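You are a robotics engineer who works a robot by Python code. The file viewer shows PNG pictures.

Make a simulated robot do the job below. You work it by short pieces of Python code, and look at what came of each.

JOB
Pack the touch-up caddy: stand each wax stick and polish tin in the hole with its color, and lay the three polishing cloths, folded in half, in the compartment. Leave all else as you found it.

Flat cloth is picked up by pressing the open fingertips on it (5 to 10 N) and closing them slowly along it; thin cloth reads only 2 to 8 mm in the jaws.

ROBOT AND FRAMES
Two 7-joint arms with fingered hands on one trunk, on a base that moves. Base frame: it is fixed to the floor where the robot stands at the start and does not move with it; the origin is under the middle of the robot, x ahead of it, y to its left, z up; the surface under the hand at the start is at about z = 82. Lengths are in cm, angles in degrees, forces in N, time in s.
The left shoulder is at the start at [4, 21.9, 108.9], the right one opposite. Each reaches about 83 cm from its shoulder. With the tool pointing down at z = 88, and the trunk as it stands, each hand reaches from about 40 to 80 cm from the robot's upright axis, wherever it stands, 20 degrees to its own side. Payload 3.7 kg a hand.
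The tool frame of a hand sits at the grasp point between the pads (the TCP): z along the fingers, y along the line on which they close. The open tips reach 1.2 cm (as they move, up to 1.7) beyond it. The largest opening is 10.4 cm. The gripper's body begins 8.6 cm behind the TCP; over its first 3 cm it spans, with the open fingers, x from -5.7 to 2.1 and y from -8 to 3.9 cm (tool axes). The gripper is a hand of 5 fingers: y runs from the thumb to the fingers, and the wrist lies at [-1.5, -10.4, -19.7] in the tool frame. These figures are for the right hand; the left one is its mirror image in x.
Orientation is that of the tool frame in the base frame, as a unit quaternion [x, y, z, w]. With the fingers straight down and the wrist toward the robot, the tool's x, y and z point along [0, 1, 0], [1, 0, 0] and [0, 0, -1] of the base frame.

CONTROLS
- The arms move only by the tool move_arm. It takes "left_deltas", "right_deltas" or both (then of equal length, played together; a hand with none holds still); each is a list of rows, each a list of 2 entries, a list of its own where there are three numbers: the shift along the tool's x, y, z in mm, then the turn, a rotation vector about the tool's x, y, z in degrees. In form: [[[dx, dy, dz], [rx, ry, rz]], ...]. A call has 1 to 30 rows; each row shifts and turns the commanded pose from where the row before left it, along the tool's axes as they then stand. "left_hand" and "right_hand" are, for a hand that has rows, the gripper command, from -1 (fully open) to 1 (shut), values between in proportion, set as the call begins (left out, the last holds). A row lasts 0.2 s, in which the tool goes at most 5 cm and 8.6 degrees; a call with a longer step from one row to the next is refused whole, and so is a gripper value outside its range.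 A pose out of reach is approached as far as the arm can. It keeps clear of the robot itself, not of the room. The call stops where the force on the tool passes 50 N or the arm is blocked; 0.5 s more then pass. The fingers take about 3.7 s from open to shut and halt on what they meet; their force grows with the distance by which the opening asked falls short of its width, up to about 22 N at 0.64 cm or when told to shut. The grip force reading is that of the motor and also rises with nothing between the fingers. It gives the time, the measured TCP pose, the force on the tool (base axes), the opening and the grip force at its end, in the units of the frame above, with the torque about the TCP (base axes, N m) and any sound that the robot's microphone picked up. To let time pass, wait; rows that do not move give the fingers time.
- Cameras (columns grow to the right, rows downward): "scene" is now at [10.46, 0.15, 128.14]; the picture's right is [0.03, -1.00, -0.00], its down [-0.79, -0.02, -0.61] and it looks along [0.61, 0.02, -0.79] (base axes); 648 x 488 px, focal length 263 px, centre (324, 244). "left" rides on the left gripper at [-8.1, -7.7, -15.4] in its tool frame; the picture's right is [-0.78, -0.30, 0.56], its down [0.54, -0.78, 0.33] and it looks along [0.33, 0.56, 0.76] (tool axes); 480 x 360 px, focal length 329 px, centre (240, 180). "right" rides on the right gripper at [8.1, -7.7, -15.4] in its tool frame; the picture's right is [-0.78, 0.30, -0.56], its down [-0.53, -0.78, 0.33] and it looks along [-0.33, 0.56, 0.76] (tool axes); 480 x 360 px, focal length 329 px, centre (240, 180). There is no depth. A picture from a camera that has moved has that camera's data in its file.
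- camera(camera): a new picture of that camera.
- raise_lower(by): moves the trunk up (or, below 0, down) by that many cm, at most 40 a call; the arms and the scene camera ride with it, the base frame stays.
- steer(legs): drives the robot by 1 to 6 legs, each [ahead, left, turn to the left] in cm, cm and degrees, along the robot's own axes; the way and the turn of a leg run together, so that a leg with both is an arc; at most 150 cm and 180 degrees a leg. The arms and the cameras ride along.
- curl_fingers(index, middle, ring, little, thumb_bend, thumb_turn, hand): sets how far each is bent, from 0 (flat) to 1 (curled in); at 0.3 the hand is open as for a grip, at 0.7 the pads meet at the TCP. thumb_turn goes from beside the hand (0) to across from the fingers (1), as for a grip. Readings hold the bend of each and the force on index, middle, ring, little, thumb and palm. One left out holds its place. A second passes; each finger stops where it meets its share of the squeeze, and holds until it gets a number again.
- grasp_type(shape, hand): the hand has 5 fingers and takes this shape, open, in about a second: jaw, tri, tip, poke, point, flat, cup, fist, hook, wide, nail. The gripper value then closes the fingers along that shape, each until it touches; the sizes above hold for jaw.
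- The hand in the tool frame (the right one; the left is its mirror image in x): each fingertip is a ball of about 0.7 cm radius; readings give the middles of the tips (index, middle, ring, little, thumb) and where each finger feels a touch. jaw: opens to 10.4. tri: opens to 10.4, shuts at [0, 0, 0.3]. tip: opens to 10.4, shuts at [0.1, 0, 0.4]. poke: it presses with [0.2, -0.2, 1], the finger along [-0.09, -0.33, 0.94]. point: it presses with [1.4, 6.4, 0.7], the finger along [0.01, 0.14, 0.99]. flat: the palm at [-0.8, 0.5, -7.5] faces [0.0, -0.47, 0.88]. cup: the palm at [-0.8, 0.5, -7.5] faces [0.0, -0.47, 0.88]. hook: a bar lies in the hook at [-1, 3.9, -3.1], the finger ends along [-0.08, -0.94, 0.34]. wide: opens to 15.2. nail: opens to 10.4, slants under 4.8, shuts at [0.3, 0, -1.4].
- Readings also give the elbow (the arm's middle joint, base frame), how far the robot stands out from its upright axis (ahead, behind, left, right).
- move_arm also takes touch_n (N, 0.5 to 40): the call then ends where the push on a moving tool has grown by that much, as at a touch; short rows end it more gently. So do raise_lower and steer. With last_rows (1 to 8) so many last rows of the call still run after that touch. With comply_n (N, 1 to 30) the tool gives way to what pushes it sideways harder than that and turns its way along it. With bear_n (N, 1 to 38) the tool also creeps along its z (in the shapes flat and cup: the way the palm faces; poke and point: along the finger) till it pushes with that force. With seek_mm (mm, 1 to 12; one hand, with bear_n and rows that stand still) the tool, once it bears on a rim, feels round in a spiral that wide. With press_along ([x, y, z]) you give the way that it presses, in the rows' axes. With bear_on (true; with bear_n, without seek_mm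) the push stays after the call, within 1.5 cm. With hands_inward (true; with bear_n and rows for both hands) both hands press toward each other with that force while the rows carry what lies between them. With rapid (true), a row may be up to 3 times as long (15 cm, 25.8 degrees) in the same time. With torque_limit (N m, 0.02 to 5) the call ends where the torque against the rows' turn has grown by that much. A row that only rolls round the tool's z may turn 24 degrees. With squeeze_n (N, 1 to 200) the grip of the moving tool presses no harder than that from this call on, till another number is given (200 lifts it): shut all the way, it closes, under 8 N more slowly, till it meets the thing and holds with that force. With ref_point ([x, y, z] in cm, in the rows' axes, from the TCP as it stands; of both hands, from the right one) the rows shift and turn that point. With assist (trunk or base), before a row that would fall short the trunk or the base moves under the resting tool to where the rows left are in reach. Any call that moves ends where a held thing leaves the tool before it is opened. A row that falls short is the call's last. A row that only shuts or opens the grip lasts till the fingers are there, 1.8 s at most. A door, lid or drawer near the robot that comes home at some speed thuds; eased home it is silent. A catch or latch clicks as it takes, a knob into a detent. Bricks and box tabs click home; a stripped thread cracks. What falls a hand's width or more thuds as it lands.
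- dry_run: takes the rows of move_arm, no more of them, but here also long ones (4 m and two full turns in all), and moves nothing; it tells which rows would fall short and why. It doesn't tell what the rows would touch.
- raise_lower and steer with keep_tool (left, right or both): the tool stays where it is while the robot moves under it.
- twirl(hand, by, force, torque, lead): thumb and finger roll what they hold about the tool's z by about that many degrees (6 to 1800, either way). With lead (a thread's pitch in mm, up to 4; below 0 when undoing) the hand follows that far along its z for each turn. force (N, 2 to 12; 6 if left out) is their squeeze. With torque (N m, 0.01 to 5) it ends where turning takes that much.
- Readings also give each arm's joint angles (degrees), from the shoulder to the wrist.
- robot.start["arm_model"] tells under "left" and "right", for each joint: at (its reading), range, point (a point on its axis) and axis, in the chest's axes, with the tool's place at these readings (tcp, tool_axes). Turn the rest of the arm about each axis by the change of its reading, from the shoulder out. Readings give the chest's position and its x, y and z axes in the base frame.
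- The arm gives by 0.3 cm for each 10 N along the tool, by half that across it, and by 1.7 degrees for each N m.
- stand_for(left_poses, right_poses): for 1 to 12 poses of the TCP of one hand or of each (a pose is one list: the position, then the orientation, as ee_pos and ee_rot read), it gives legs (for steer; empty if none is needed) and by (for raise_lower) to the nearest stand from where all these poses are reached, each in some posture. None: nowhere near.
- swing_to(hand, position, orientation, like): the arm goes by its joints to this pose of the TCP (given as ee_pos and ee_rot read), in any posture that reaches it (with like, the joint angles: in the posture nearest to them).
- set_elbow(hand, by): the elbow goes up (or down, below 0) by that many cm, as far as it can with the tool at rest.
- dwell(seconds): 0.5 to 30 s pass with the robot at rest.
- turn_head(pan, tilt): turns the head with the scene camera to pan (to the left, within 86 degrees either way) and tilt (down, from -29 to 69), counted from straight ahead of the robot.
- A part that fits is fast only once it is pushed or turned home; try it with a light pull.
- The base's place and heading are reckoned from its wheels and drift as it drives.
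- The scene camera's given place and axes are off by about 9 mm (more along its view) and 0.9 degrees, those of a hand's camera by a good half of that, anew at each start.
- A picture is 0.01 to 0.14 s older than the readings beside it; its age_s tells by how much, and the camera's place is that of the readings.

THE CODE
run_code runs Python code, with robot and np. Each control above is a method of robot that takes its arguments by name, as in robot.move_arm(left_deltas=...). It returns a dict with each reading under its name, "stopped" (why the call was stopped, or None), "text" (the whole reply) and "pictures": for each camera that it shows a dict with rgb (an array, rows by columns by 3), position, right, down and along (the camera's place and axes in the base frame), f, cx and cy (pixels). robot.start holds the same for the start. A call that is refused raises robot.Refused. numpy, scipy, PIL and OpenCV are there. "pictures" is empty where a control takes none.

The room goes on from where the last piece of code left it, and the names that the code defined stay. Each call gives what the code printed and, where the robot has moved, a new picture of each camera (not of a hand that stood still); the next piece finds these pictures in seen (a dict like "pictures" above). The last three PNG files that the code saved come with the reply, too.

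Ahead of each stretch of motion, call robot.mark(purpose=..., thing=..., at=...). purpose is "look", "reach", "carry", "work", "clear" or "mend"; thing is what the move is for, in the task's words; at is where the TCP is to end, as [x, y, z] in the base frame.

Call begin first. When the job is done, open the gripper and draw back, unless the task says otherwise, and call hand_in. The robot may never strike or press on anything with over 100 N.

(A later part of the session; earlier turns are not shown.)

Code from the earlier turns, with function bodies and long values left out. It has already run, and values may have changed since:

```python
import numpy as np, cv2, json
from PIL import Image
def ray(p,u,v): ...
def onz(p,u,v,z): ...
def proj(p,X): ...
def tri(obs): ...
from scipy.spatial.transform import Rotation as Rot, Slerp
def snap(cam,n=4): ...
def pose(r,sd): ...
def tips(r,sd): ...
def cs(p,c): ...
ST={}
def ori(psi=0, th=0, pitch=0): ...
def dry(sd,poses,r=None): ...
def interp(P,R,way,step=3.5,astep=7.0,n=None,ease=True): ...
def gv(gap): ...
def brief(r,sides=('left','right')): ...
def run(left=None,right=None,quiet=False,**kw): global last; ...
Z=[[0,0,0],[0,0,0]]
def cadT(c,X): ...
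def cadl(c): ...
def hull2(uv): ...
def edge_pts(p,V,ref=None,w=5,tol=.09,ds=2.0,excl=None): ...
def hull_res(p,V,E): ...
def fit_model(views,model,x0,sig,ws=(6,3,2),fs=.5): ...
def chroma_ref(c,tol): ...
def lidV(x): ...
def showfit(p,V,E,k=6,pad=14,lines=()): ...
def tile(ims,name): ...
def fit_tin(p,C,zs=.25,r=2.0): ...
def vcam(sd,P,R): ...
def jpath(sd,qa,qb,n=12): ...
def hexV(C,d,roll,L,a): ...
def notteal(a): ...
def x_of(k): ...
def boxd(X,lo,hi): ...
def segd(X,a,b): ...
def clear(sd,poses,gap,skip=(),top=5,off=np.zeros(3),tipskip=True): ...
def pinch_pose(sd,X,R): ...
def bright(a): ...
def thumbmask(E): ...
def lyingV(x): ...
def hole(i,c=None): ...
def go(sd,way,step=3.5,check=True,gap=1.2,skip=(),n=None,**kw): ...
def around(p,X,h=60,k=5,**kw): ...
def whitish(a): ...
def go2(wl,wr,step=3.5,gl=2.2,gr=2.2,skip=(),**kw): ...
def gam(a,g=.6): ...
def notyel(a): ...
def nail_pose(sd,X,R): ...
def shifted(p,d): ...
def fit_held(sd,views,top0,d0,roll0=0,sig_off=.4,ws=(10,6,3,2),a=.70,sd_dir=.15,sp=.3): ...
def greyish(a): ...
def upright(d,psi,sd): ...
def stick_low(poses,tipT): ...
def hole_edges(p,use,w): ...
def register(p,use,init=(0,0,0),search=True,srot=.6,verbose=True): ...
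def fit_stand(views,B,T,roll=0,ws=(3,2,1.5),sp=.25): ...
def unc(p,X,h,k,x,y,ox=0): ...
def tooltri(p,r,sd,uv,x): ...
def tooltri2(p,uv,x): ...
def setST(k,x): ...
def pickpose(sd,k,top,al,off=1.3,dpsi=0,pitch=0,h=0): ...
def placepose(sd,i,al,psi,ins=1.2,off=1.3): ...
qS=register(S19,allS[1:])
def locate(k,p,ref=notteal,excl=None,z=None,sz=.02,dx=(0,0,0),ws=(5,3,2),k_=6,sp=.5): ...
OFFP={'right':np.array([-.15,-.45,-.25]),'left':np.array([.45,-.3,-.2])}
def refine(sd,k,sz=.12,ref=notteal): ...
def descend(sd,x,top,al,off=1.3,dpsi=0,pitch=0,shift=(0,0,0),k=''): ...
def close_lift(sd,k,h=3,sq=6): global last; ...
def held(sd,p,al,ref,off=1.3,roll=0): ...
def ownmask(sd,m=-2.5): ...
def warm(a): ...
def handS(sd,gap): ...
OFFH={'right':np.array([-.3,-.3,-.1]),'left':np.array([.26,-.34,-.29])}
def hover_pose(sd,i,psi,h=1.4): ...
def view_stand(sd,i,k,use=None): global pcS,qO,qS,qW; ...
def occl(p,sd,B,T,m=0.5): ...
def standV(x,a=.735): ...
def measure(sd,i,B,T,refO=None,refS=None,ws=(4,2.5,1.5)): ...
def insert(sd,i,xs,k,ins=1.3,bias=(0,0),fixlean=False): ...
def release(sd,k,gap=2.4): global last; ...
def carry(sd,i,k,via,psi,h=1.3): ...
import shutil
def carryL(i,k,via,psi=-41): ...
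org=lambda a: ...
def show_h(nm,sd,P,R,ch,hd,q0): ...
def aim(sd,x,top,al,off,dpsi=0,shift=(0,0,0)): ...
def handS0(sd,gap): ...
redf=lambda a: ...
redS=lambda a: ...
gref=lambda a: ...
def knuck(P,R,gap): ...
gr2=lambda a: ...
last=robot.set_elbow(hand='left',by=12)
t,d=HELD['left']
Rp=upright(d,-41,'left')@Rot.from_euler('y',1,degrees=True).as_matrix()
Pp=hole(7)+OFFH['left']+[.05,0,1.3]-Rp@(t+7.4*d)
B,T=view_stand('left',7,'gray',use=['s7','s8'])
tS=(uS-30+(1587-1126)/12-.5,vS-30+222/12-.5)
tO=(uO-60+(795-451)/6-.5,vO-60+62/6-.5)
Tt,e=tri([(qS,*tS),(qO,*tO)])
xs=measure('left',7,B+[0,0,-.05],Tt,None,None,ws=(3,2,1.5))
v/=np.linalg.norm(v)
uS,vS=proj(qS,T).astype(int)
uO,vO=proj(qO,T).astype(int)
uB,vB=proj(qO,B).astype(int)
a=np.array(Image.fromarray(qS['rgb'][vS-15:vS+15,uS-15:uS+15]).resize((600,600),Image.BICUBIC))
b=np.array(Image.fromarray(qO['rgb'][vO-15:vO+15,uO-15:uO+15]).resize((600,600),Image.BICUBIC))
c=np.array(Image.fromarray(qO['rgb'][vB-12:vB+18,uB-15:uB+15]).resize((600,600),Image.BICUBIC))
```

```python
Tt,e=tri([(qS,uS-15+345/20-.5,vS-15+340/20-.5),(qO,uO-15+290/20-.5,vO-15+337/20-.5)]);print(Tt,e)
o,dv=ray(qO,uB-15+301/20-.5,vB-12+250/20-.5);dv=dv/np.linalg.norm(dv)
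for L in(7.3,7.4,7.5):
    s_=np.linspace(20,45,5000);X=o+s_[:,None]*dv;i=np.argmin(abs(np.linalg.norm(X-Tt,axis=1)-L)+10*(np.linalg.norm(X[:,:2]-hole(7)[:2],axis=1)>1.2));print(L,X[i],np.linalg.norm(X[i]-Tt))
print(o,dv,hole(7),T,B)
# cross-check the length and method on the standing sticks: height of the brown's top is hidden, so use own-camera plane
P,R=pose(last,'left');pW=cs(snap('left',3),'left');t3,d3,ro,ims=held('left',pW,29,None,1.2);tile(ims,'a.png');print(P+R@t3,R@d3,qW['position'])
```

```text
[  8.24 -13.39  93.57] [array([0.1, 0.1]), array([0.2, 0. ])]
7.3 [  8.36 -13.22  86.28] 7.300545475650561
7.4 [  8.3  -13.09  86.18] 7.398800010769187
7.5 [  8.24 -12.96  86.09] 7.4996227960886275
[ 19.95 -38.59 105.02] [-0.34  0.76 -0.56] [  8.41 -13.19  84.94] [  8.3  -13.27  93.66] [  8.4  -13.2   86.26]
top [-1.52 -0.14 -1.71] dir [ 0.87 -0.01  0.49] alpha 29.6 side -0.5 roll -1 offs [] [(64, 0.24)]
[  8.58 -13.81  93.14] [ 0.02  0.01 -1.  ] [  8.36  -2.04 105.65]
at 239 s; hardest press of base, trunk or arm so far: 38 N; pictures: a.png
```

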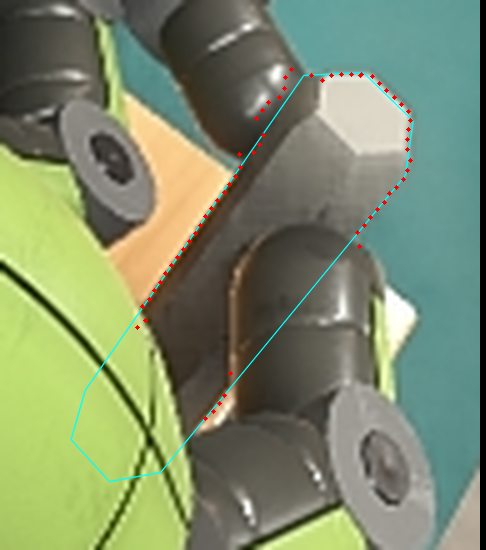

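```python
P,R=pose(last,'left');dl=np.array([.07,-.02,0]);h=1.3
robot.mark(purpose="carry",thing="gray wax stick",at=list(P+dl-[0,0,h+.9]))
run(left=[(P+dl-[0,0,z],R) for z in(.55,.95,1.25,1.5)],touch_n=1.5)
if last['stopped'] is None and last['left_elbow'][2]>92.3:
    run(left=[(P+dl-[0,0,z],R) for z in(1.85,2.2)],touch_n=1.5)
print(last.get('left_touch'));c=hole(7)+[0,0,2]
w=cs(snap('left',1),'left');P,R=pose(last,'left')
tile([around(w,P+R@t,60,4),around(cs(snap('right',2),'right'),c,55,5),around(cs(snap('scene',2),'scene'),c,30,9)],'a.png')
```

```text
t 239.8 stopped None
left [8.36, -14.42, 89.43] F [-0.2, -0.2, 0.2] gap 0.81 grip 2.9 ff [3.7, 0.0, 0.1, 0.1, 3.9, 0.0] q [59.9, 28.7, -85.8, 129.3, 48.0, -32.7, 85.5] el [14.22, 35.09, 94.9]
   tips [[-0.26, 1.07, -1.34], [0.88, -0.34, -5.29], [2.5, -0.59, -6.09], [3.54, -0.69, -6.69], [-0.27, -1.44, -1.38]] bend [0.74, 0.97, 0.99, 1.0, 0.5, 1.0]
t 240.5 stopped None
left [8.36, -14.49, 88.79] F [0.0, -0.1, 0.2] gap 0.81 grip 2.8 ff [3.4, 0.0, 0.0, 0.1, 3.8, 0.0] q [59.1, 28.6, -86.2, 128.7, 47.3, -32.2, 84.9] el [13.99, 35.11, 94.51]
   tips [[-0.26, 1.07, -1.34], [0.88, -0.34, -5.29], [2.5, -0.59, -6.09], [3.54, -0.69, -6.69], [-0.27, -1.44, -1.38]] bend [0.74, 0.97, 0.99, 1.0, 0.5, 1.0]
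[[-0.39, 0.57, -1.09], None, None, None, [-0.27, -0.86, -1.14]]
at 241 s; hardest press of base, trunk or arm so far: 38 N; pictures: scene, left, a.png
```

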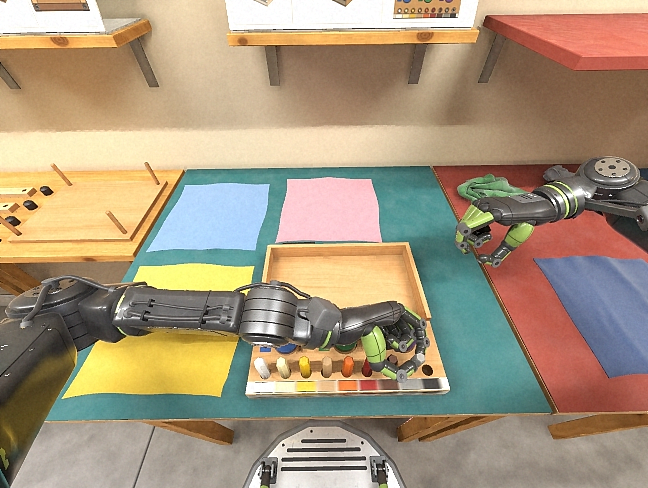

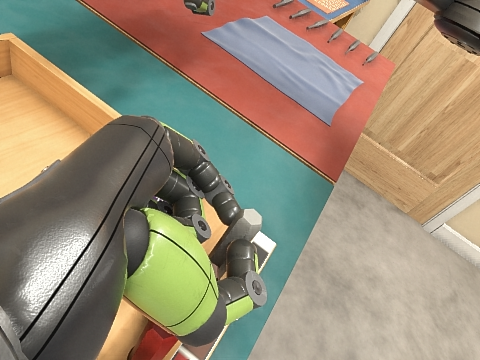

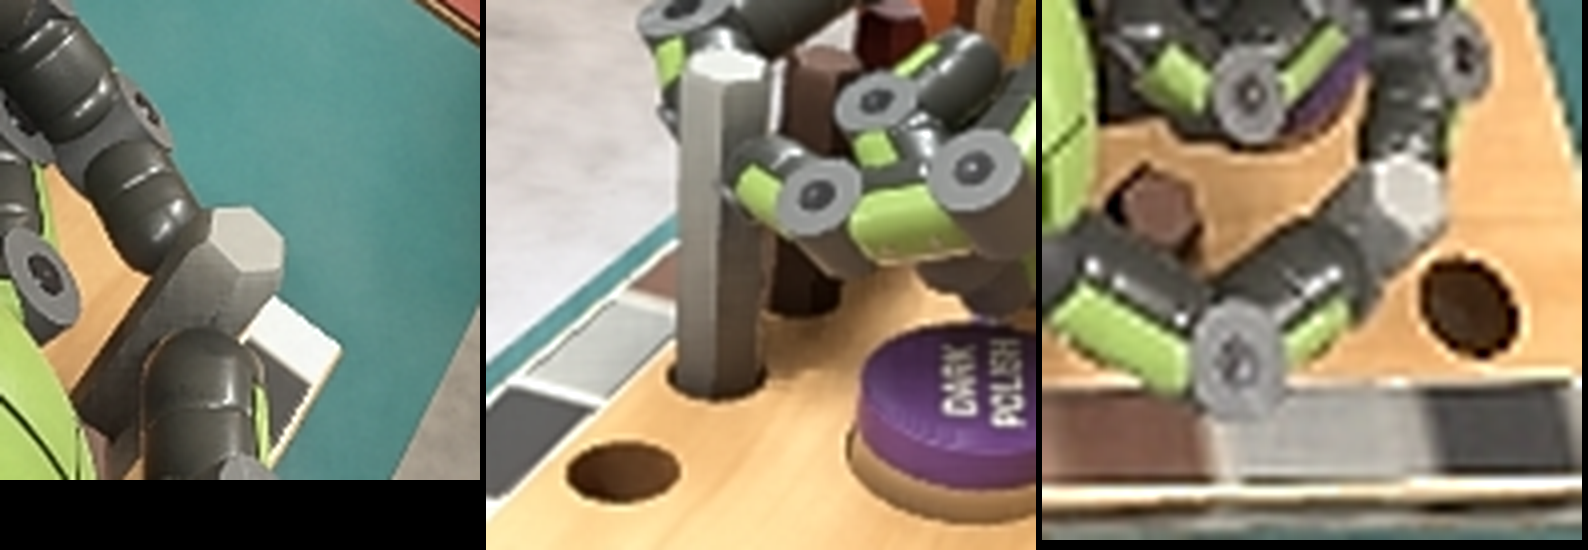

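```python
release('left','gray',gap=2.1)
P,R=pose(last,'left');VL=(np.array([22,15,95.]),ori(-78,-25,30))
robot.mark(purpose="clear",thing="gray wax stick",at=list(VL[0]))
go('left',[(P+[0,0,2],R),(P+[.6,0,4.2],R),(P+[7,8,7.5],Slerp([0,1],Rot.from_matrix([R,VL[1]]))(.4).as_matrix()),VL],gap=2.2)
print(last['trunk travel left (down, up)'],last['stands out'])
pS=cs(snap('scene',4),'scene');pL=cs(snap('left',3),'left')
print(ST['black']);tile([around(pS,np.array([36,5,82.8]),40,10),around(pS,np.array([8.4,-8,87]),50,8)],'a.png')
```

```text
open 2.16 [0.0, 0.0, 0.1, 0.0, 0.0, 0.1]
13 rows; every row is in reach [('up_gray', (0.47, 0, 12)), ('up_brown', (0.92, 0, 13)), ('up_red', (1.63, 0, 19))]
t 246.0 stopped None
left [22.06, 14.97, 94.9] F [-0.4, 0.0, 0.3] gap 2.16 grip 0.1 ff [0.0, 0.1, 0.0, 0.1, 0.0, 0.0] q [55.2, 63.3, -53.6, 103.6, 142.7, -68.6, -50.6] el [2.9, 49.39, 101.2]
   tips [[-0.2, 1.82, -1.41], [0.91, -0.35, -4.74], [2.43, -0.7, -5.63], [3.66, -0.78, -6.15], [-0.38, -1.89, -1.52]] bend [0.72, 0.93, 0.95, 0.96, 0.5, 1.0]
[-32.9, 14.2] [50.0, 38.0, 57.0, 57.0]
(array([36.05,  8.85, 82.75]), array([36.12,  1.36, 82.75]))
at 246 s; hardest press of base, trunk or arm so far: 38 N; pictures: scene, left, a.png
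```

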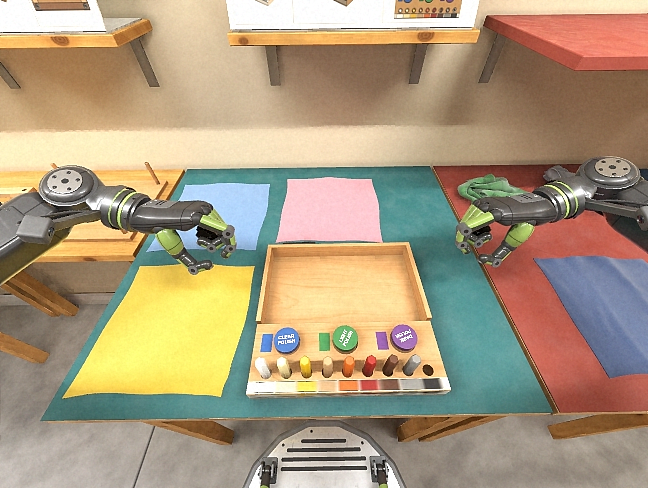

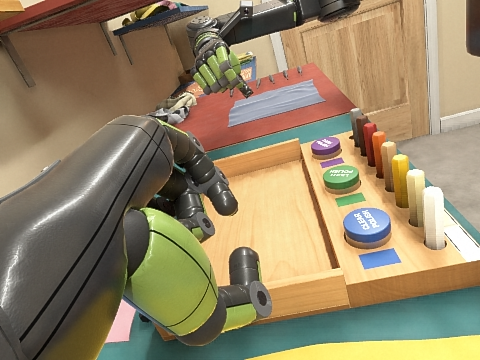

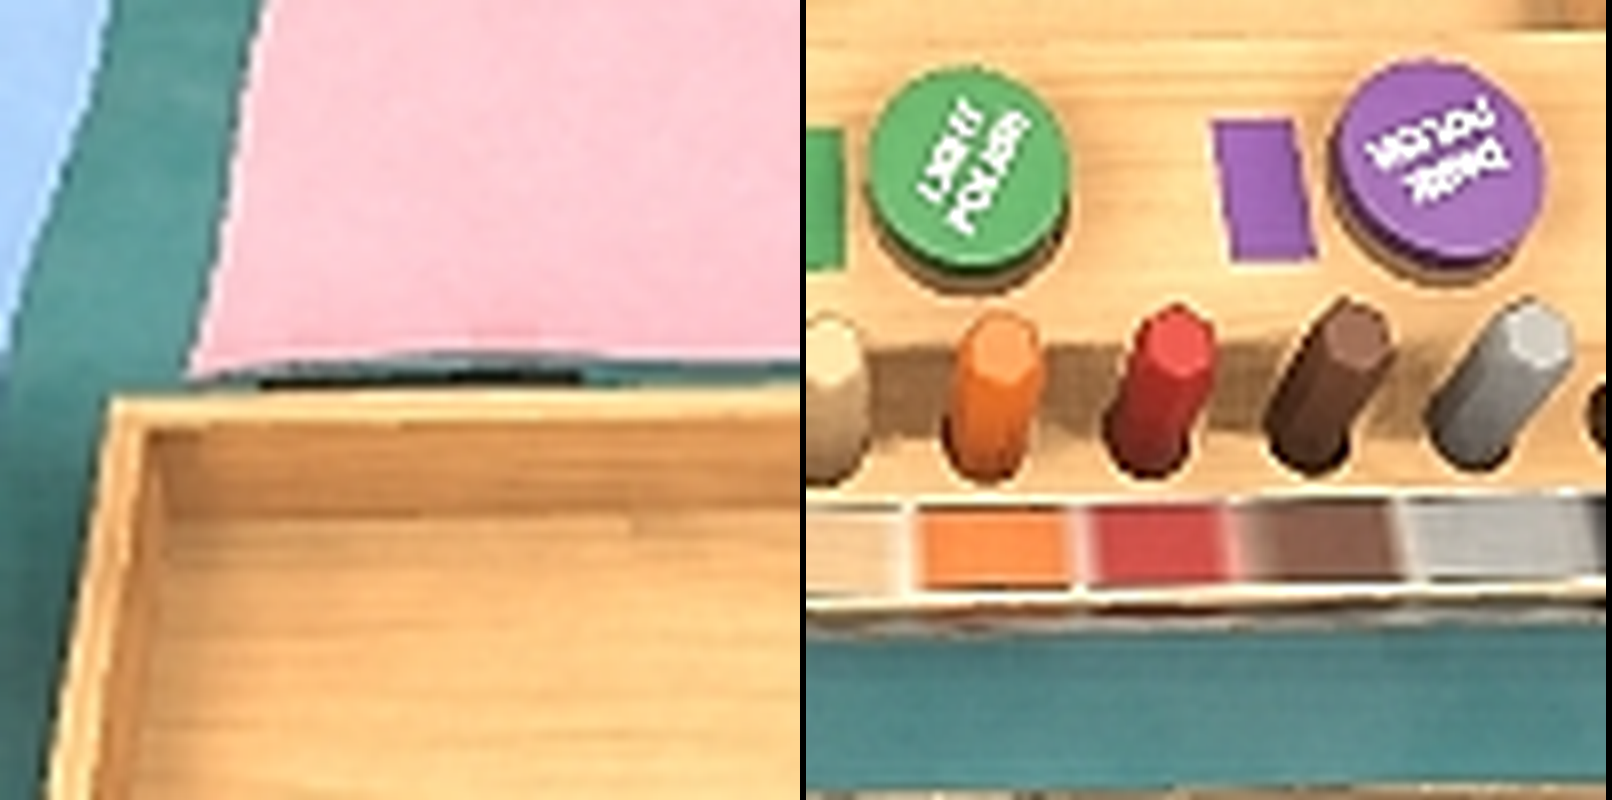

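```python
Rb=ori(90.5,4);Pb=np.array([35.9,4.5,89.])
robot.mark(purpose="reach",thing="black wax stick",at=list(Pb))
wr=[(np.array([32,-6,93.]),ori(88,10,8)),(Pb,Rb)]
a=interp(*pose(last,'right'),wr);SL,SR=handS('left',2.2),handS('right',9.3);p2,R2=pose(last,'left')
print('hands',min((np.linalg.norm((p+SR[:,:3]@R_.T)[:,None]-(p2+SL[:,:3]@R2.T)[None],axis=2)-SR[:,3,None]-SL[None,:,3]).min() for p,R_ in a))
go('right',wr,step=3.0,gap=9.3,skip=('black',),right_hand=gv(9.3))
pR=cs(snap('right',3),'right');tile([around(pR,np.array([36,4.7,82.6]),110,4)],'a.png')
```

```text
hands 8.336095588140752
13 rows; every row is in reach [('wallF', (4.04, 12, 0)), ('wallL', (4.04, 12, 0)), ('rshelf', (4.21, 4, 74))]
t 249.7 stopped None
right [35.88, 4.44, 89.02] F [0.5, 0.0, -0.4] gap 9.16 grip 0.1 ff [0.0, 0.0, 0.0, 0.1, 0.0, 0.0] q [82.1, 14.5, -77.1, 69.9, 104.8, -70.1, -38.7] el [19.7, -28.3, 105.32]
   tips [[-0.03, 5.27, 0.44], [-0.77, -0.39, -4.73], [-2.47, -0.72, -5.57], [-3.62, -0.74, -6.26], [-0.05, -5.47, 0.3]] bend [0.34, 0.93, 0.95, 0.96, 0.35, 0.98]
at 250 s; hardest press of base, trunk or arm so far: 38 N; pictures: scene, right, a.png
```

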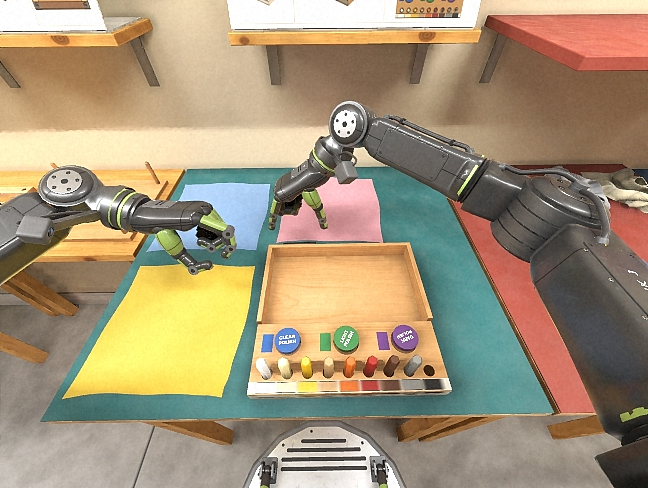

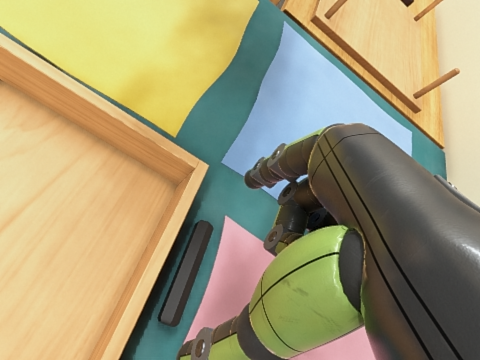

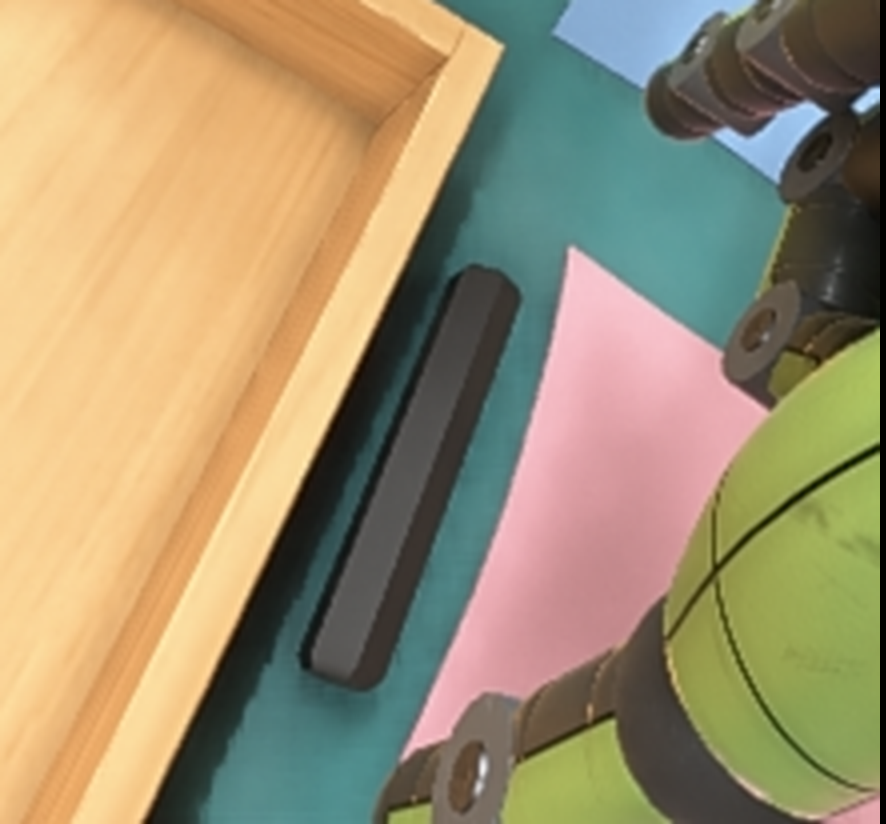

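```python
xk,im=locate('black',pR,ref=notteal,excl=ownmask('right'),sz=.12,dx=OFFP['right'],ws=(9,5,3,2),k_=6)
u0,v0=(proj(pR,np.array([36,4.7,82.6])).astype(int)-110)
zt_=xk[2]-.64
for nm,uv,z in(('walltop',(503,47),zt_+3.9),('walltop',(150,820),zt_+3.9),('cloth',(570,246),zt_),('cloth',(500,510),zt_),('cloth',(405,755),zt_)):
    print(nm,onz(pR,u0+uv[0]/4,v0+uv[1]/4,z))
tile([im],'a.png');print(tips(last,'right') if 1 else '')
```

```text
black [ 35.87   4.23  82.5  -88.16   7.42   0.69  40.67] [(126, 0.09)]
walltop [33.25 10.52 85.76]
walltop [33.36 -2.27 85.76]
cloth [37.17  9.87 81.86]
cloth [37.77  4.34 81.86]
cloth [37.71 -0.01 81.86]
[[35.84  9.71 88.58]
 [36.99  4.06 93.68]
 [38.75  3.74 94.4 ]
 [39.95  3.73 95.  ]
 [35.95 -1.03 88.72]]
at 250 s; hardest press of base, trunk or arm so far: 38 N; pictures: a.png
```

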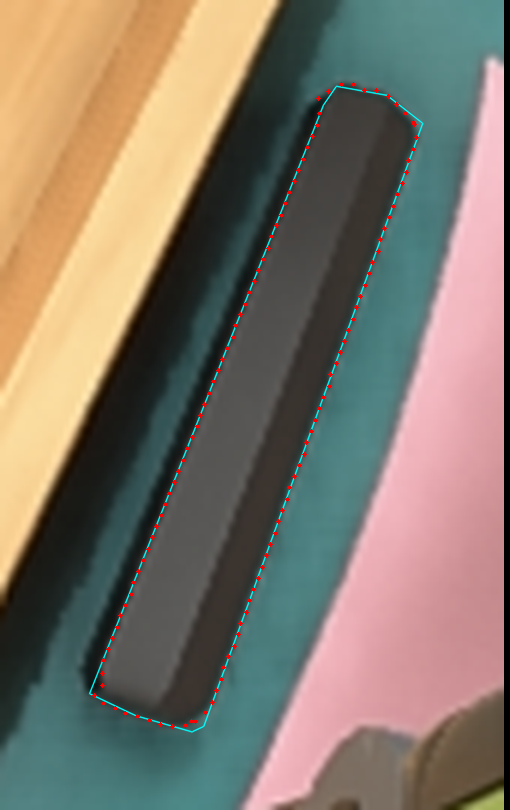

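```python
blk=lambda a:(a[...,1]-a[...,0]<9)&(a[...,1]<100)
xk,im=locate('black',pR,ref=blk,excl=ownmask('right'),sz=.12,dx=(-.3,-.85,-.25),ws=(5,3,2),k_=6);tile([im],'b.png')
az=xk[3]%180;Rb=ori(az,4);tp=np.array(last['right_fingertips']);mid=(tp[0]+tp[4])/2
Pg=xk[:3]+[0,0,.15]-Rb@mid;print(Pg,mid)
robot.mark(purpose="reach",thing="black wax stick",at=list(Pg))
run(right=[(Pg+[0,0,z],Rb) for z in(4.8,3.2,1.9)])
pR=cs(snap('right',3),'right');x2_,im=locate('black',pR,ref=blk,excl=ownmask('right'),sz=.12,dx=(-.3,-.85,-.25),ws=(7,4,2),k_=5)
tile([im,around(pR,xk[:3],140,3)],'a.png')
```

```text
black [ 35.78   4.22  82.5  -88.23   7.39   0.74  26.7 ] [(129, 0.11)]
[35.76  4.32 83.02] [-0.04 -0.1   0.37]
t 250.6 stopped None
right [35.87, 4.26, 84.94] F [0.4, 0.2, -0.5] gap 9.16 grip 0.1 ff [0.0, 0.0, 0.0, 0.1, 0.0, 0.1] q [77.9, 14.4, -77.7, 69.0, 102.8, -68.1, -42.7] el [19.3, -28.19, 102.99]
   tips [[-0.03, 5.27, 0.44], [-0.77, -0.39, -4.73], [-2.47, -0.72, -5.57], [-3.62, -0.74, -6.26], [-0.05, -5.47, 0.3]] bend [0.34, 0.93, 0.95, 0.96, 0.35, 0.98]
black [ 35.84   4.28  82.47 -88.23   7.38   0.74  26.75] [(143, 0.12)]
at 251 s; hardest press of base, trunk or arm so far: 38 N; pictures: scene, right, b.png, a.png
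```

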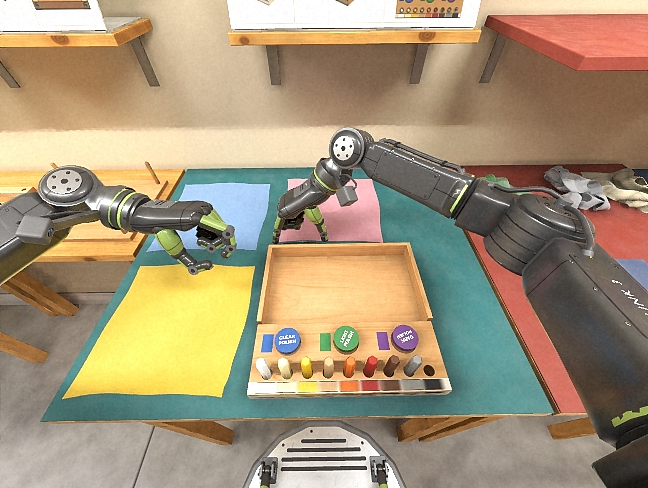

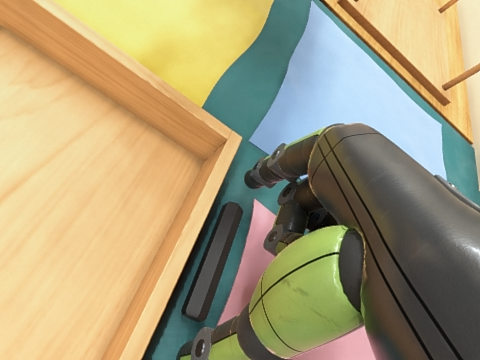

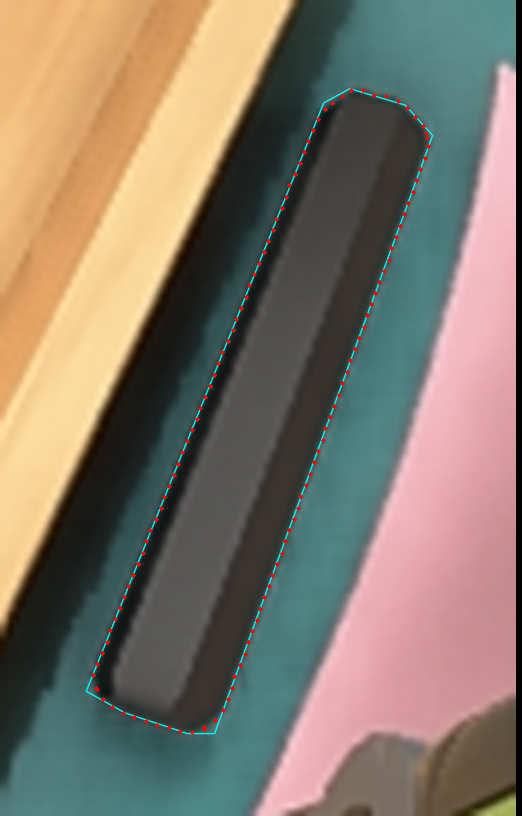

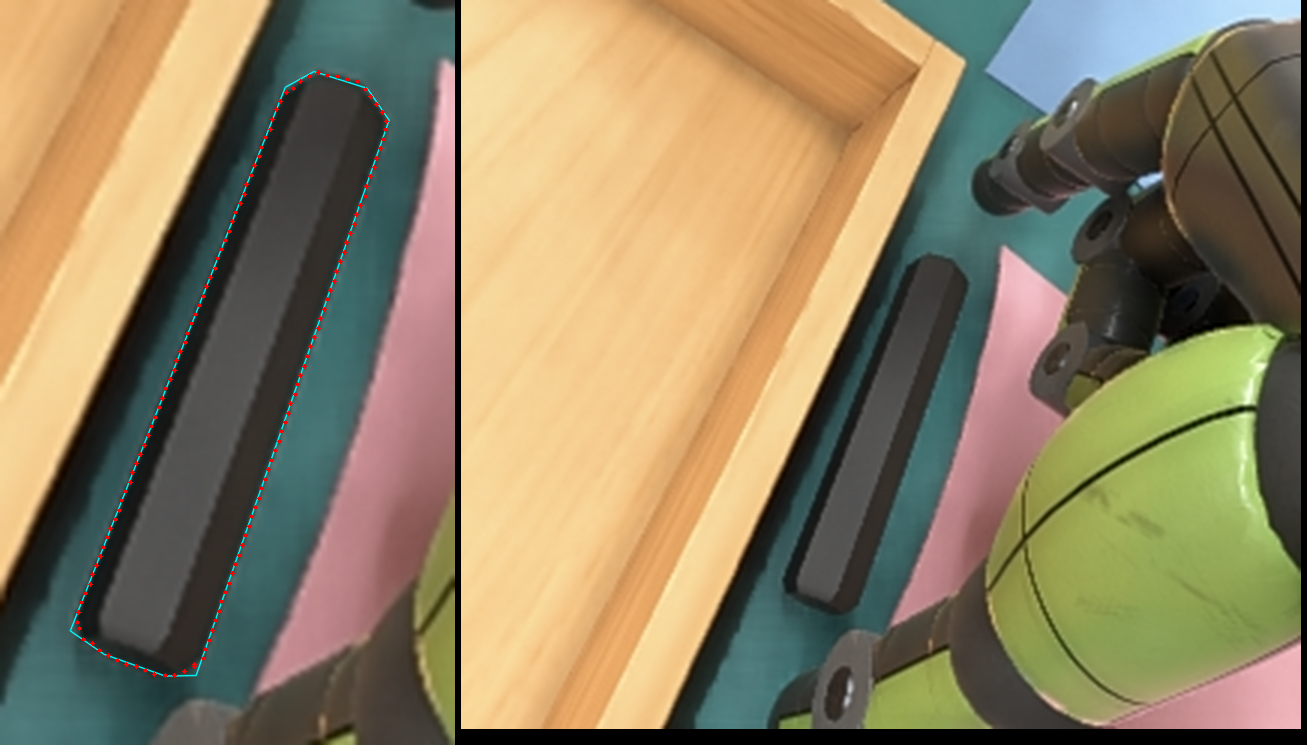

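```python
Pg=x2_[:3]+[0,0,.15]-Rb@mid
run(right=[(Pg+[0,0,z],Rb) for z in(1.4,1.0,.7,.4,.2,0,-.15,-.3,-.45,-.6)],touch_n=2,right_hand=gv(8.35));print(last.get('right_touch'));print(tips(last,'right')[[0,4]],x2_[:3])
pR=cs(snap('right',2),'right');tile([around(pR,xk[:3],140,3)],'a.png')
```

```text
t 252.6 stopped stopped in row 7 (right hand): the force on the tool changed by as much as was asked; the commanded pose now lies on the row's line, as far along as the tool got
right [35.72, 4.43, 83.18] F [0.5, 0.3, 0.6] gap 9.18 grip 6.0 ff [1.0, 0.0, 0.0, 0.1, 1.2, 0.0] q [76.1, 13.8, -77.9, 67.9, 102.1, -67.4, -43.8] el [19.21, -27.89, 102.0]
   tips [[0.04, 4.38, 0.6], [-0.93, -0.36, -5.88], [-2.53, -0.5, -6.5], [-3.75, -0.65, -6.98], [-0.08, -4.48, 0.52]] bend [0.39, 1.0, 1.0, 1.0, 0.35, 0.99]
[[0.11, 4.03, 0.42], None, None, None, [-0.08, -4.01, 0.58]]
[[35.49  8.8  82.58]
 [35.91 -0.05 82.66]] [35.84  4.28 82.47]
at 253 s; hardest press of base, trunk or arm so far: 38 N; pictures: scene, right, a.png
```

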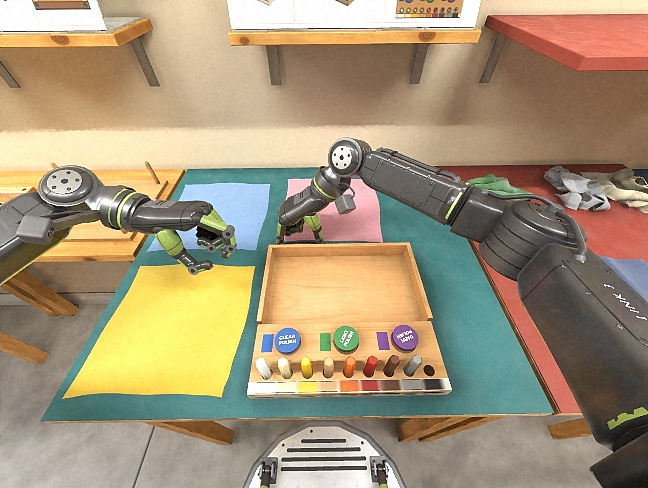

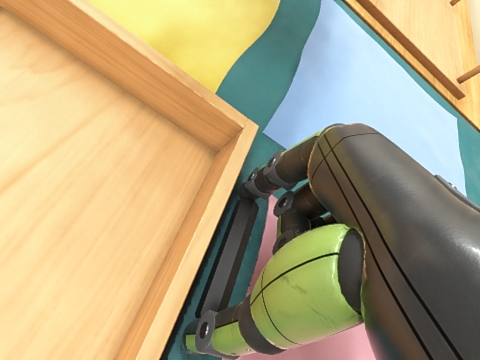

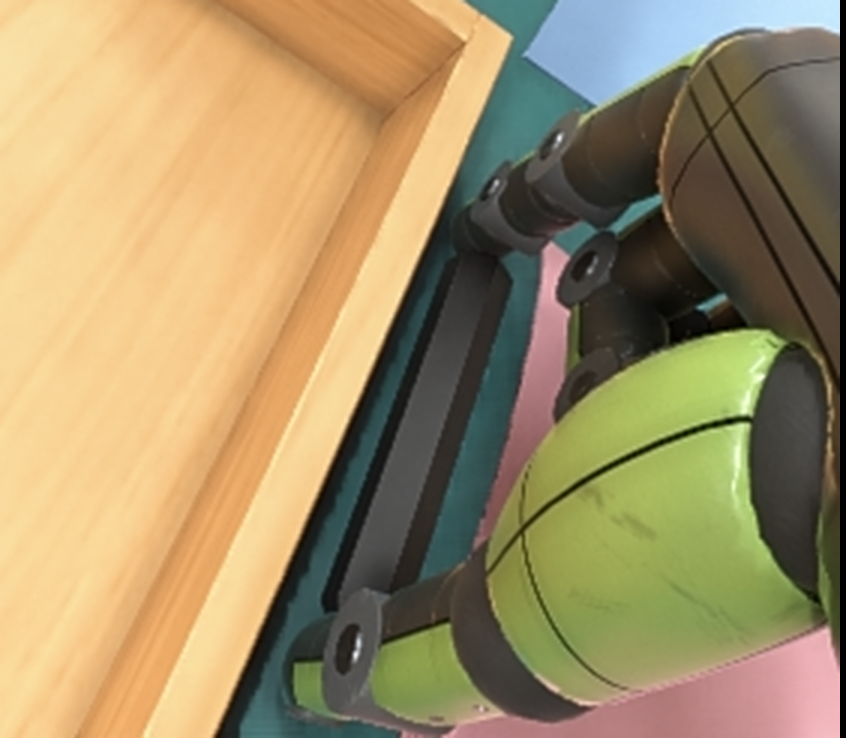

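```python
last=robot.move_arm(right_deltas=[Z],right_hand=1,squeeze_n=6);brief(last,['right']);print(last.get('right_touch'))
P,R=pose(last,'right');a1=around(cs(snap('right',1),'right'),P,150,3)
tp=np.array(last['right_fingertips'])
if np.linalg.norm(tp[0]-tp[4])>8:
    robot.mark(purpose="carry",thing="black wax stick",at=list(P+[.5,0,5]))
    run(right=[(P+[x_,0,z],R) for x_,z in((0,.6),(.1,1.6),(.25,2.8),(.4,4),(.5,5))]);print(last.get('right_touch'))
P,R=pose(last,'right');pR=cs(snap('right',3),'right');tile([a1,around(pR,P,150,3)],'a.png')
```

```text
t 252.9 stopped None
right [35.72, 4.43, 83.17] F [0.4, 0.2, 0.8] gap 9.18 grip 6.4 ff [1.2, 0.1, 0.1, 0.0, 1.2, 0.0] q [76.1, 13.8, -77.9, 67.9, 102.1, -67.4, -43.8] el [19.21, -27.89, 102.0]
   tips [[0.04, 4.38, 0.6], [-0.93, -0.36, -5.88], [-2.53, -0.5, -6.5], [-3.75, -0.65, -6.98], [-0.08, -4.48, 0.52]] bend [0.39, 1.0, 1.0, 1.0, 0.35, 0.99]
[[0.08, 3.98, 0.57], None, None, None, [-0.01, -4.13, 0.61]]
t 254.4 stopped None
right [36.17, 4.44, 88.19] F [0.2, 0.1, -0.7] gap 9.18 grip 6.2 ff [0.7, 0.0, 0.0, 0.0, 0.7, 0.0] q [80.4, 13.3, -75.2, 67.6, 103.6, -71.9, -41.5] el [19.7, -27.69, 104.4]
   tips [[0.04, 4.38, 0.6], [-0.93, -0.36, -5.88], [-2.53, -0.5, -6.5], [-3.75, -0.65, -6.98], [-0.08, -4.48, 0.52]] bend [0.39, 1.0, 1.0, 1.0, 0.35, 0.99]
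[[0.15, 3.74, 0.25], None, None, None, [0.0, -3.76, 0.19]]
at 254 s; hardest press of base, trunk or arm so far: 38 N; pictures: scene, right, a.png
```

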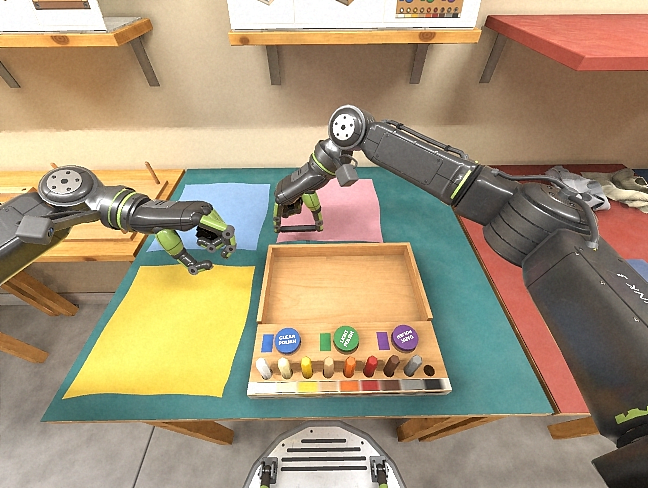

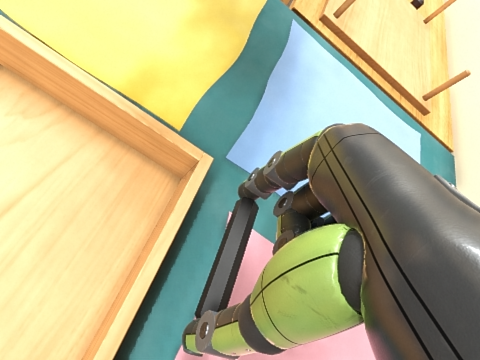

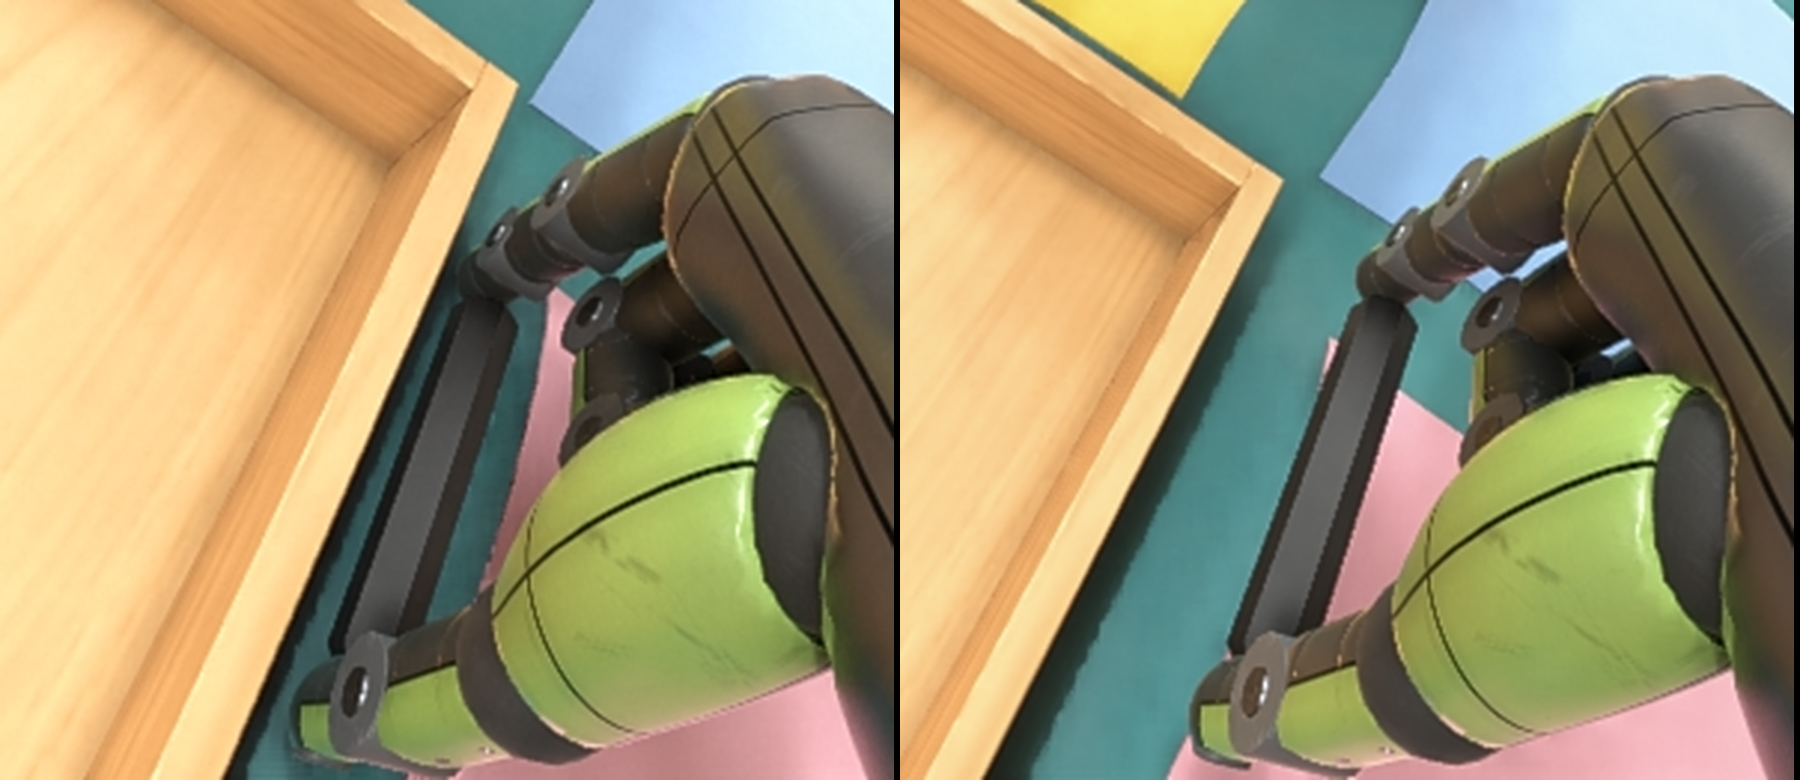

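```python
P,R=pose(last,'right');Rs=ori(3,0);Ps=np.array([42.5,-25,83.1])
robot.mark(purpose="carry",thing="black wax stick",at=list(Ps))
go('right',[(np.array([40.5,-3,88.]),ori(72,2)),(np.array([43,-17,87.]),ori(28,0)),(Ps+[0,0,1.4],Rs)],step=3.0,gap=7.5,skip=('black',),squeeze_n=8)
print(last.get('right_touch'))
if last.get('right_touch') and last['right_touch'][0]:
    run(right=[(Ps+[0,0,z],Rs) for z in(1.0,.6,.35,.15,0,-.15,-.3,-.45,-.6)],touch_n=1.5);print(last.get('right_touch'))
P,R=pose(last,'right');pR=cs(snap('right',2),'right');tile([around(pR,P,150,3)],'a.png')
```

```text
15 rows; every row is in reach [('table', (3.15, 14, 1)), ('wallF', (4.03, 9, 15)), ('wallR', (4.03, 9, 15))]
t 258.2 stopped None
right [42.4, -25.13, 84.46] F [0.3, 0.2, -0.3] gap 7.5 grip 7.6 ff [5.9, 0.1, 0.1, 0.1, 5.8, 0.1] q [79.4, 52.0, -84.1, 96.5, 56.3, -61.5, 48.4] el [9.4, -45.91, 105.4]
   tips [[0.02, 4.2, 0.57], [-0.93, -0.36, -5.88], [-2.53, -0.5, -6.5], [-3.75, -0.65, -6.98], [0.04, -4.35, 0.27]] bend [0.42, 1.0, 1.0, 1.0, 0.41, 1.0]
[[-0.04, 3.87, 0.46], None, None, None, [0.04, -3.72, 0.32]]
t 260.2 stopped stopped in row 8 (right hand): the force on the tool changed by as much as was asked; the commanded pose now lies on the row's line, as far along as the tool got
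right [42.49, -24.9, 83.01] F [0.2, 0.2, -0.1] gap 7.2 grip 8.3 ff [6.2, 0.0, 0.0, 0.0, 6.6, 0.1] q [77.8, 51.3, -84.4, 95.8, 54.8, -60.3, 49.2] el [9.5, -45.71, 104.8]
   tips [[0.08, 4.2, 0.44], [-0.93, -0.36, -5.88], [-2.53, -0.5, -6.5], [-3.75, -0.65, -6.98], [0.04, -4.35, 0.27]] bend [0.43, 1.0, 1.0, 1.0, 0.41, 1.0]
[[0.03, 3.67, 0.37], None, None, None, [0.01, -3.76, 0.37]]
at 260 s; hardest press of base, trunk or arm so far: 38 N; pictures: scene, right, a.png
```

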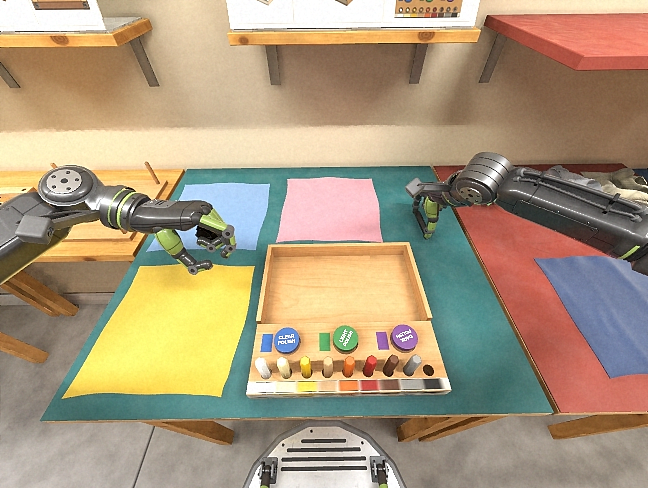

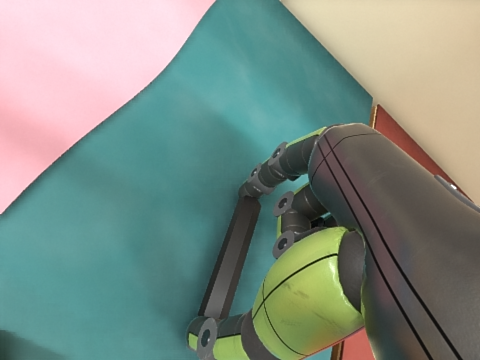

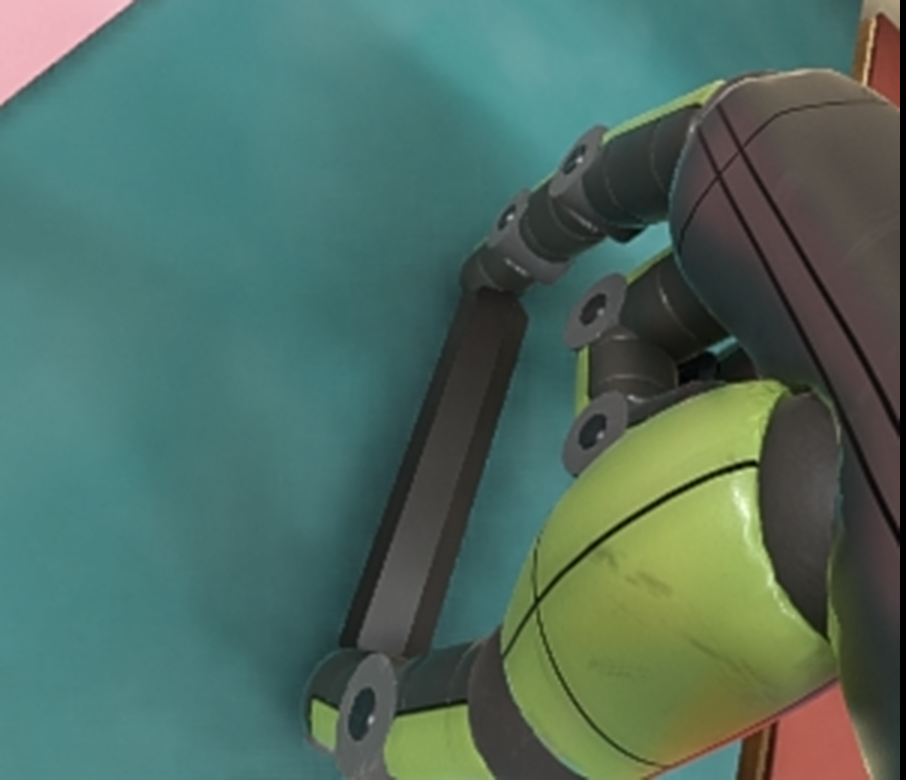

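```python
P,R=pose(last,'right')
robot.mark(purpose="clear",thing="black wax stick",at=list(P+[0,0,2.6]))
last=robot.move_arm(right_deltas=[Z],right_hand=gv(9.0),squeeze_n=6);print(last['right_fingertips'],last['right_finger forces'],last['right_finger_gap'])
tp=np.array(last['right_fingertips'])
assert np.linalg.norm(tp[0]-tp[4])>9.3
run(right=[(P+[0,0,z],R) for z in(1,2.6)])
c=P+R@[0,0,.45];c[2]=82.5;ST['black']=(c-3.7*R[:,1]-OFFP['right'],c+3.7*R[:,1]-OFFP['right'])
xk=refine('right','black',sz=.08,ref=blk);shutil.copy('a.png','b.png')
az=(xk[3]+90)%180-90;xk[3]=az
Pg,Rg=aim('right',xk,0,34,1.25);print(Pg,az)
P,R=pose(last,'right');wr=[((P+Pg)/2*[1,1,0]+[0,0,86.2],Slerp([0,1],Rot.from_matrix([R,Rg]))(.5).as_matrix()),(Pg+[0,0,2.6],Rg)]
ps=interp(P,R,wr);print(len(ps),dry('right',ps)['text'][:200],clear('right',ps,2.4,(),4,off=OFFP['right']),clear('right',ps[:8],6,(),2,off=OFFP['right']),clear('right',[(Pg,Rg)],2.4,('black',),4,off=OFFP['right']))
```

```text
[[0.05, 5.11, 0.37], [-0.88, -0.39, -4.79], [-2.45, -0.64, -5.79], [-3.71, -0.82, -6.4], [-0.03, -5.25, 0.22]] [0.1, 0.0, 0.0, 0.0, 0.0, 0.1] 9.13
t 262.4 stopped None
right [42.43, -24.95, 85.62] F [0.3, -0.2, -0.3] gap 9.13 grip 0.0 ff [0.1, 0.0, 0.0, 0.1, 0.0, 0.0] q [80.1, 51.8, -82.8, 96.6, 57.4, -63.3, 47.6] el [9.5, -45.79, 105.7]
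   tips [[0.05, 5.11, 0.37], [-0.88, -0.39, -4.79], [-2.51, -0.66, -5.44], [-3.64, -0.73, -6.19], [-0.03, -5.25, 0.22]] bend [0.34, 0.93, 0.95, 0.96, 0.35, 0.98]
black [ 42.28 -24.95  82.44   3.52   7.34   0.74  32.61] [(140, 0.12)]
[ 40.85 -25.04  81.67] 3.521167850973981
16 every row is in reach
right fingertips at the last pose, as now bent (base frame): [[40.8, -19.9, 83.9], [38.9, -25.6, 88.7], [39.9, -25.8, 90.2], [40.4, -25.9, 91.4], [41.3, -30.3, 84.0]] [('black', (1.77, 15, 0)), ('table', (2.74, 15, 1)), ('wallF', (4.14, 15, 8)), ('wallR', (4.14, 15, 8))] [('black', (3.18, 0, 12)), ('table', (4.7, 7, 13))] [('table', (0.14, 0, 1)), ('wallF', (3.29, 0, 10)), ('wallR', (3.29, 0, 10)), ('rshelf', (12.11, 0, 74))]
at 262 s; hardest press of base, trunk or arm so far: 38 N; pictures: scene, right, a.png, b.png
```

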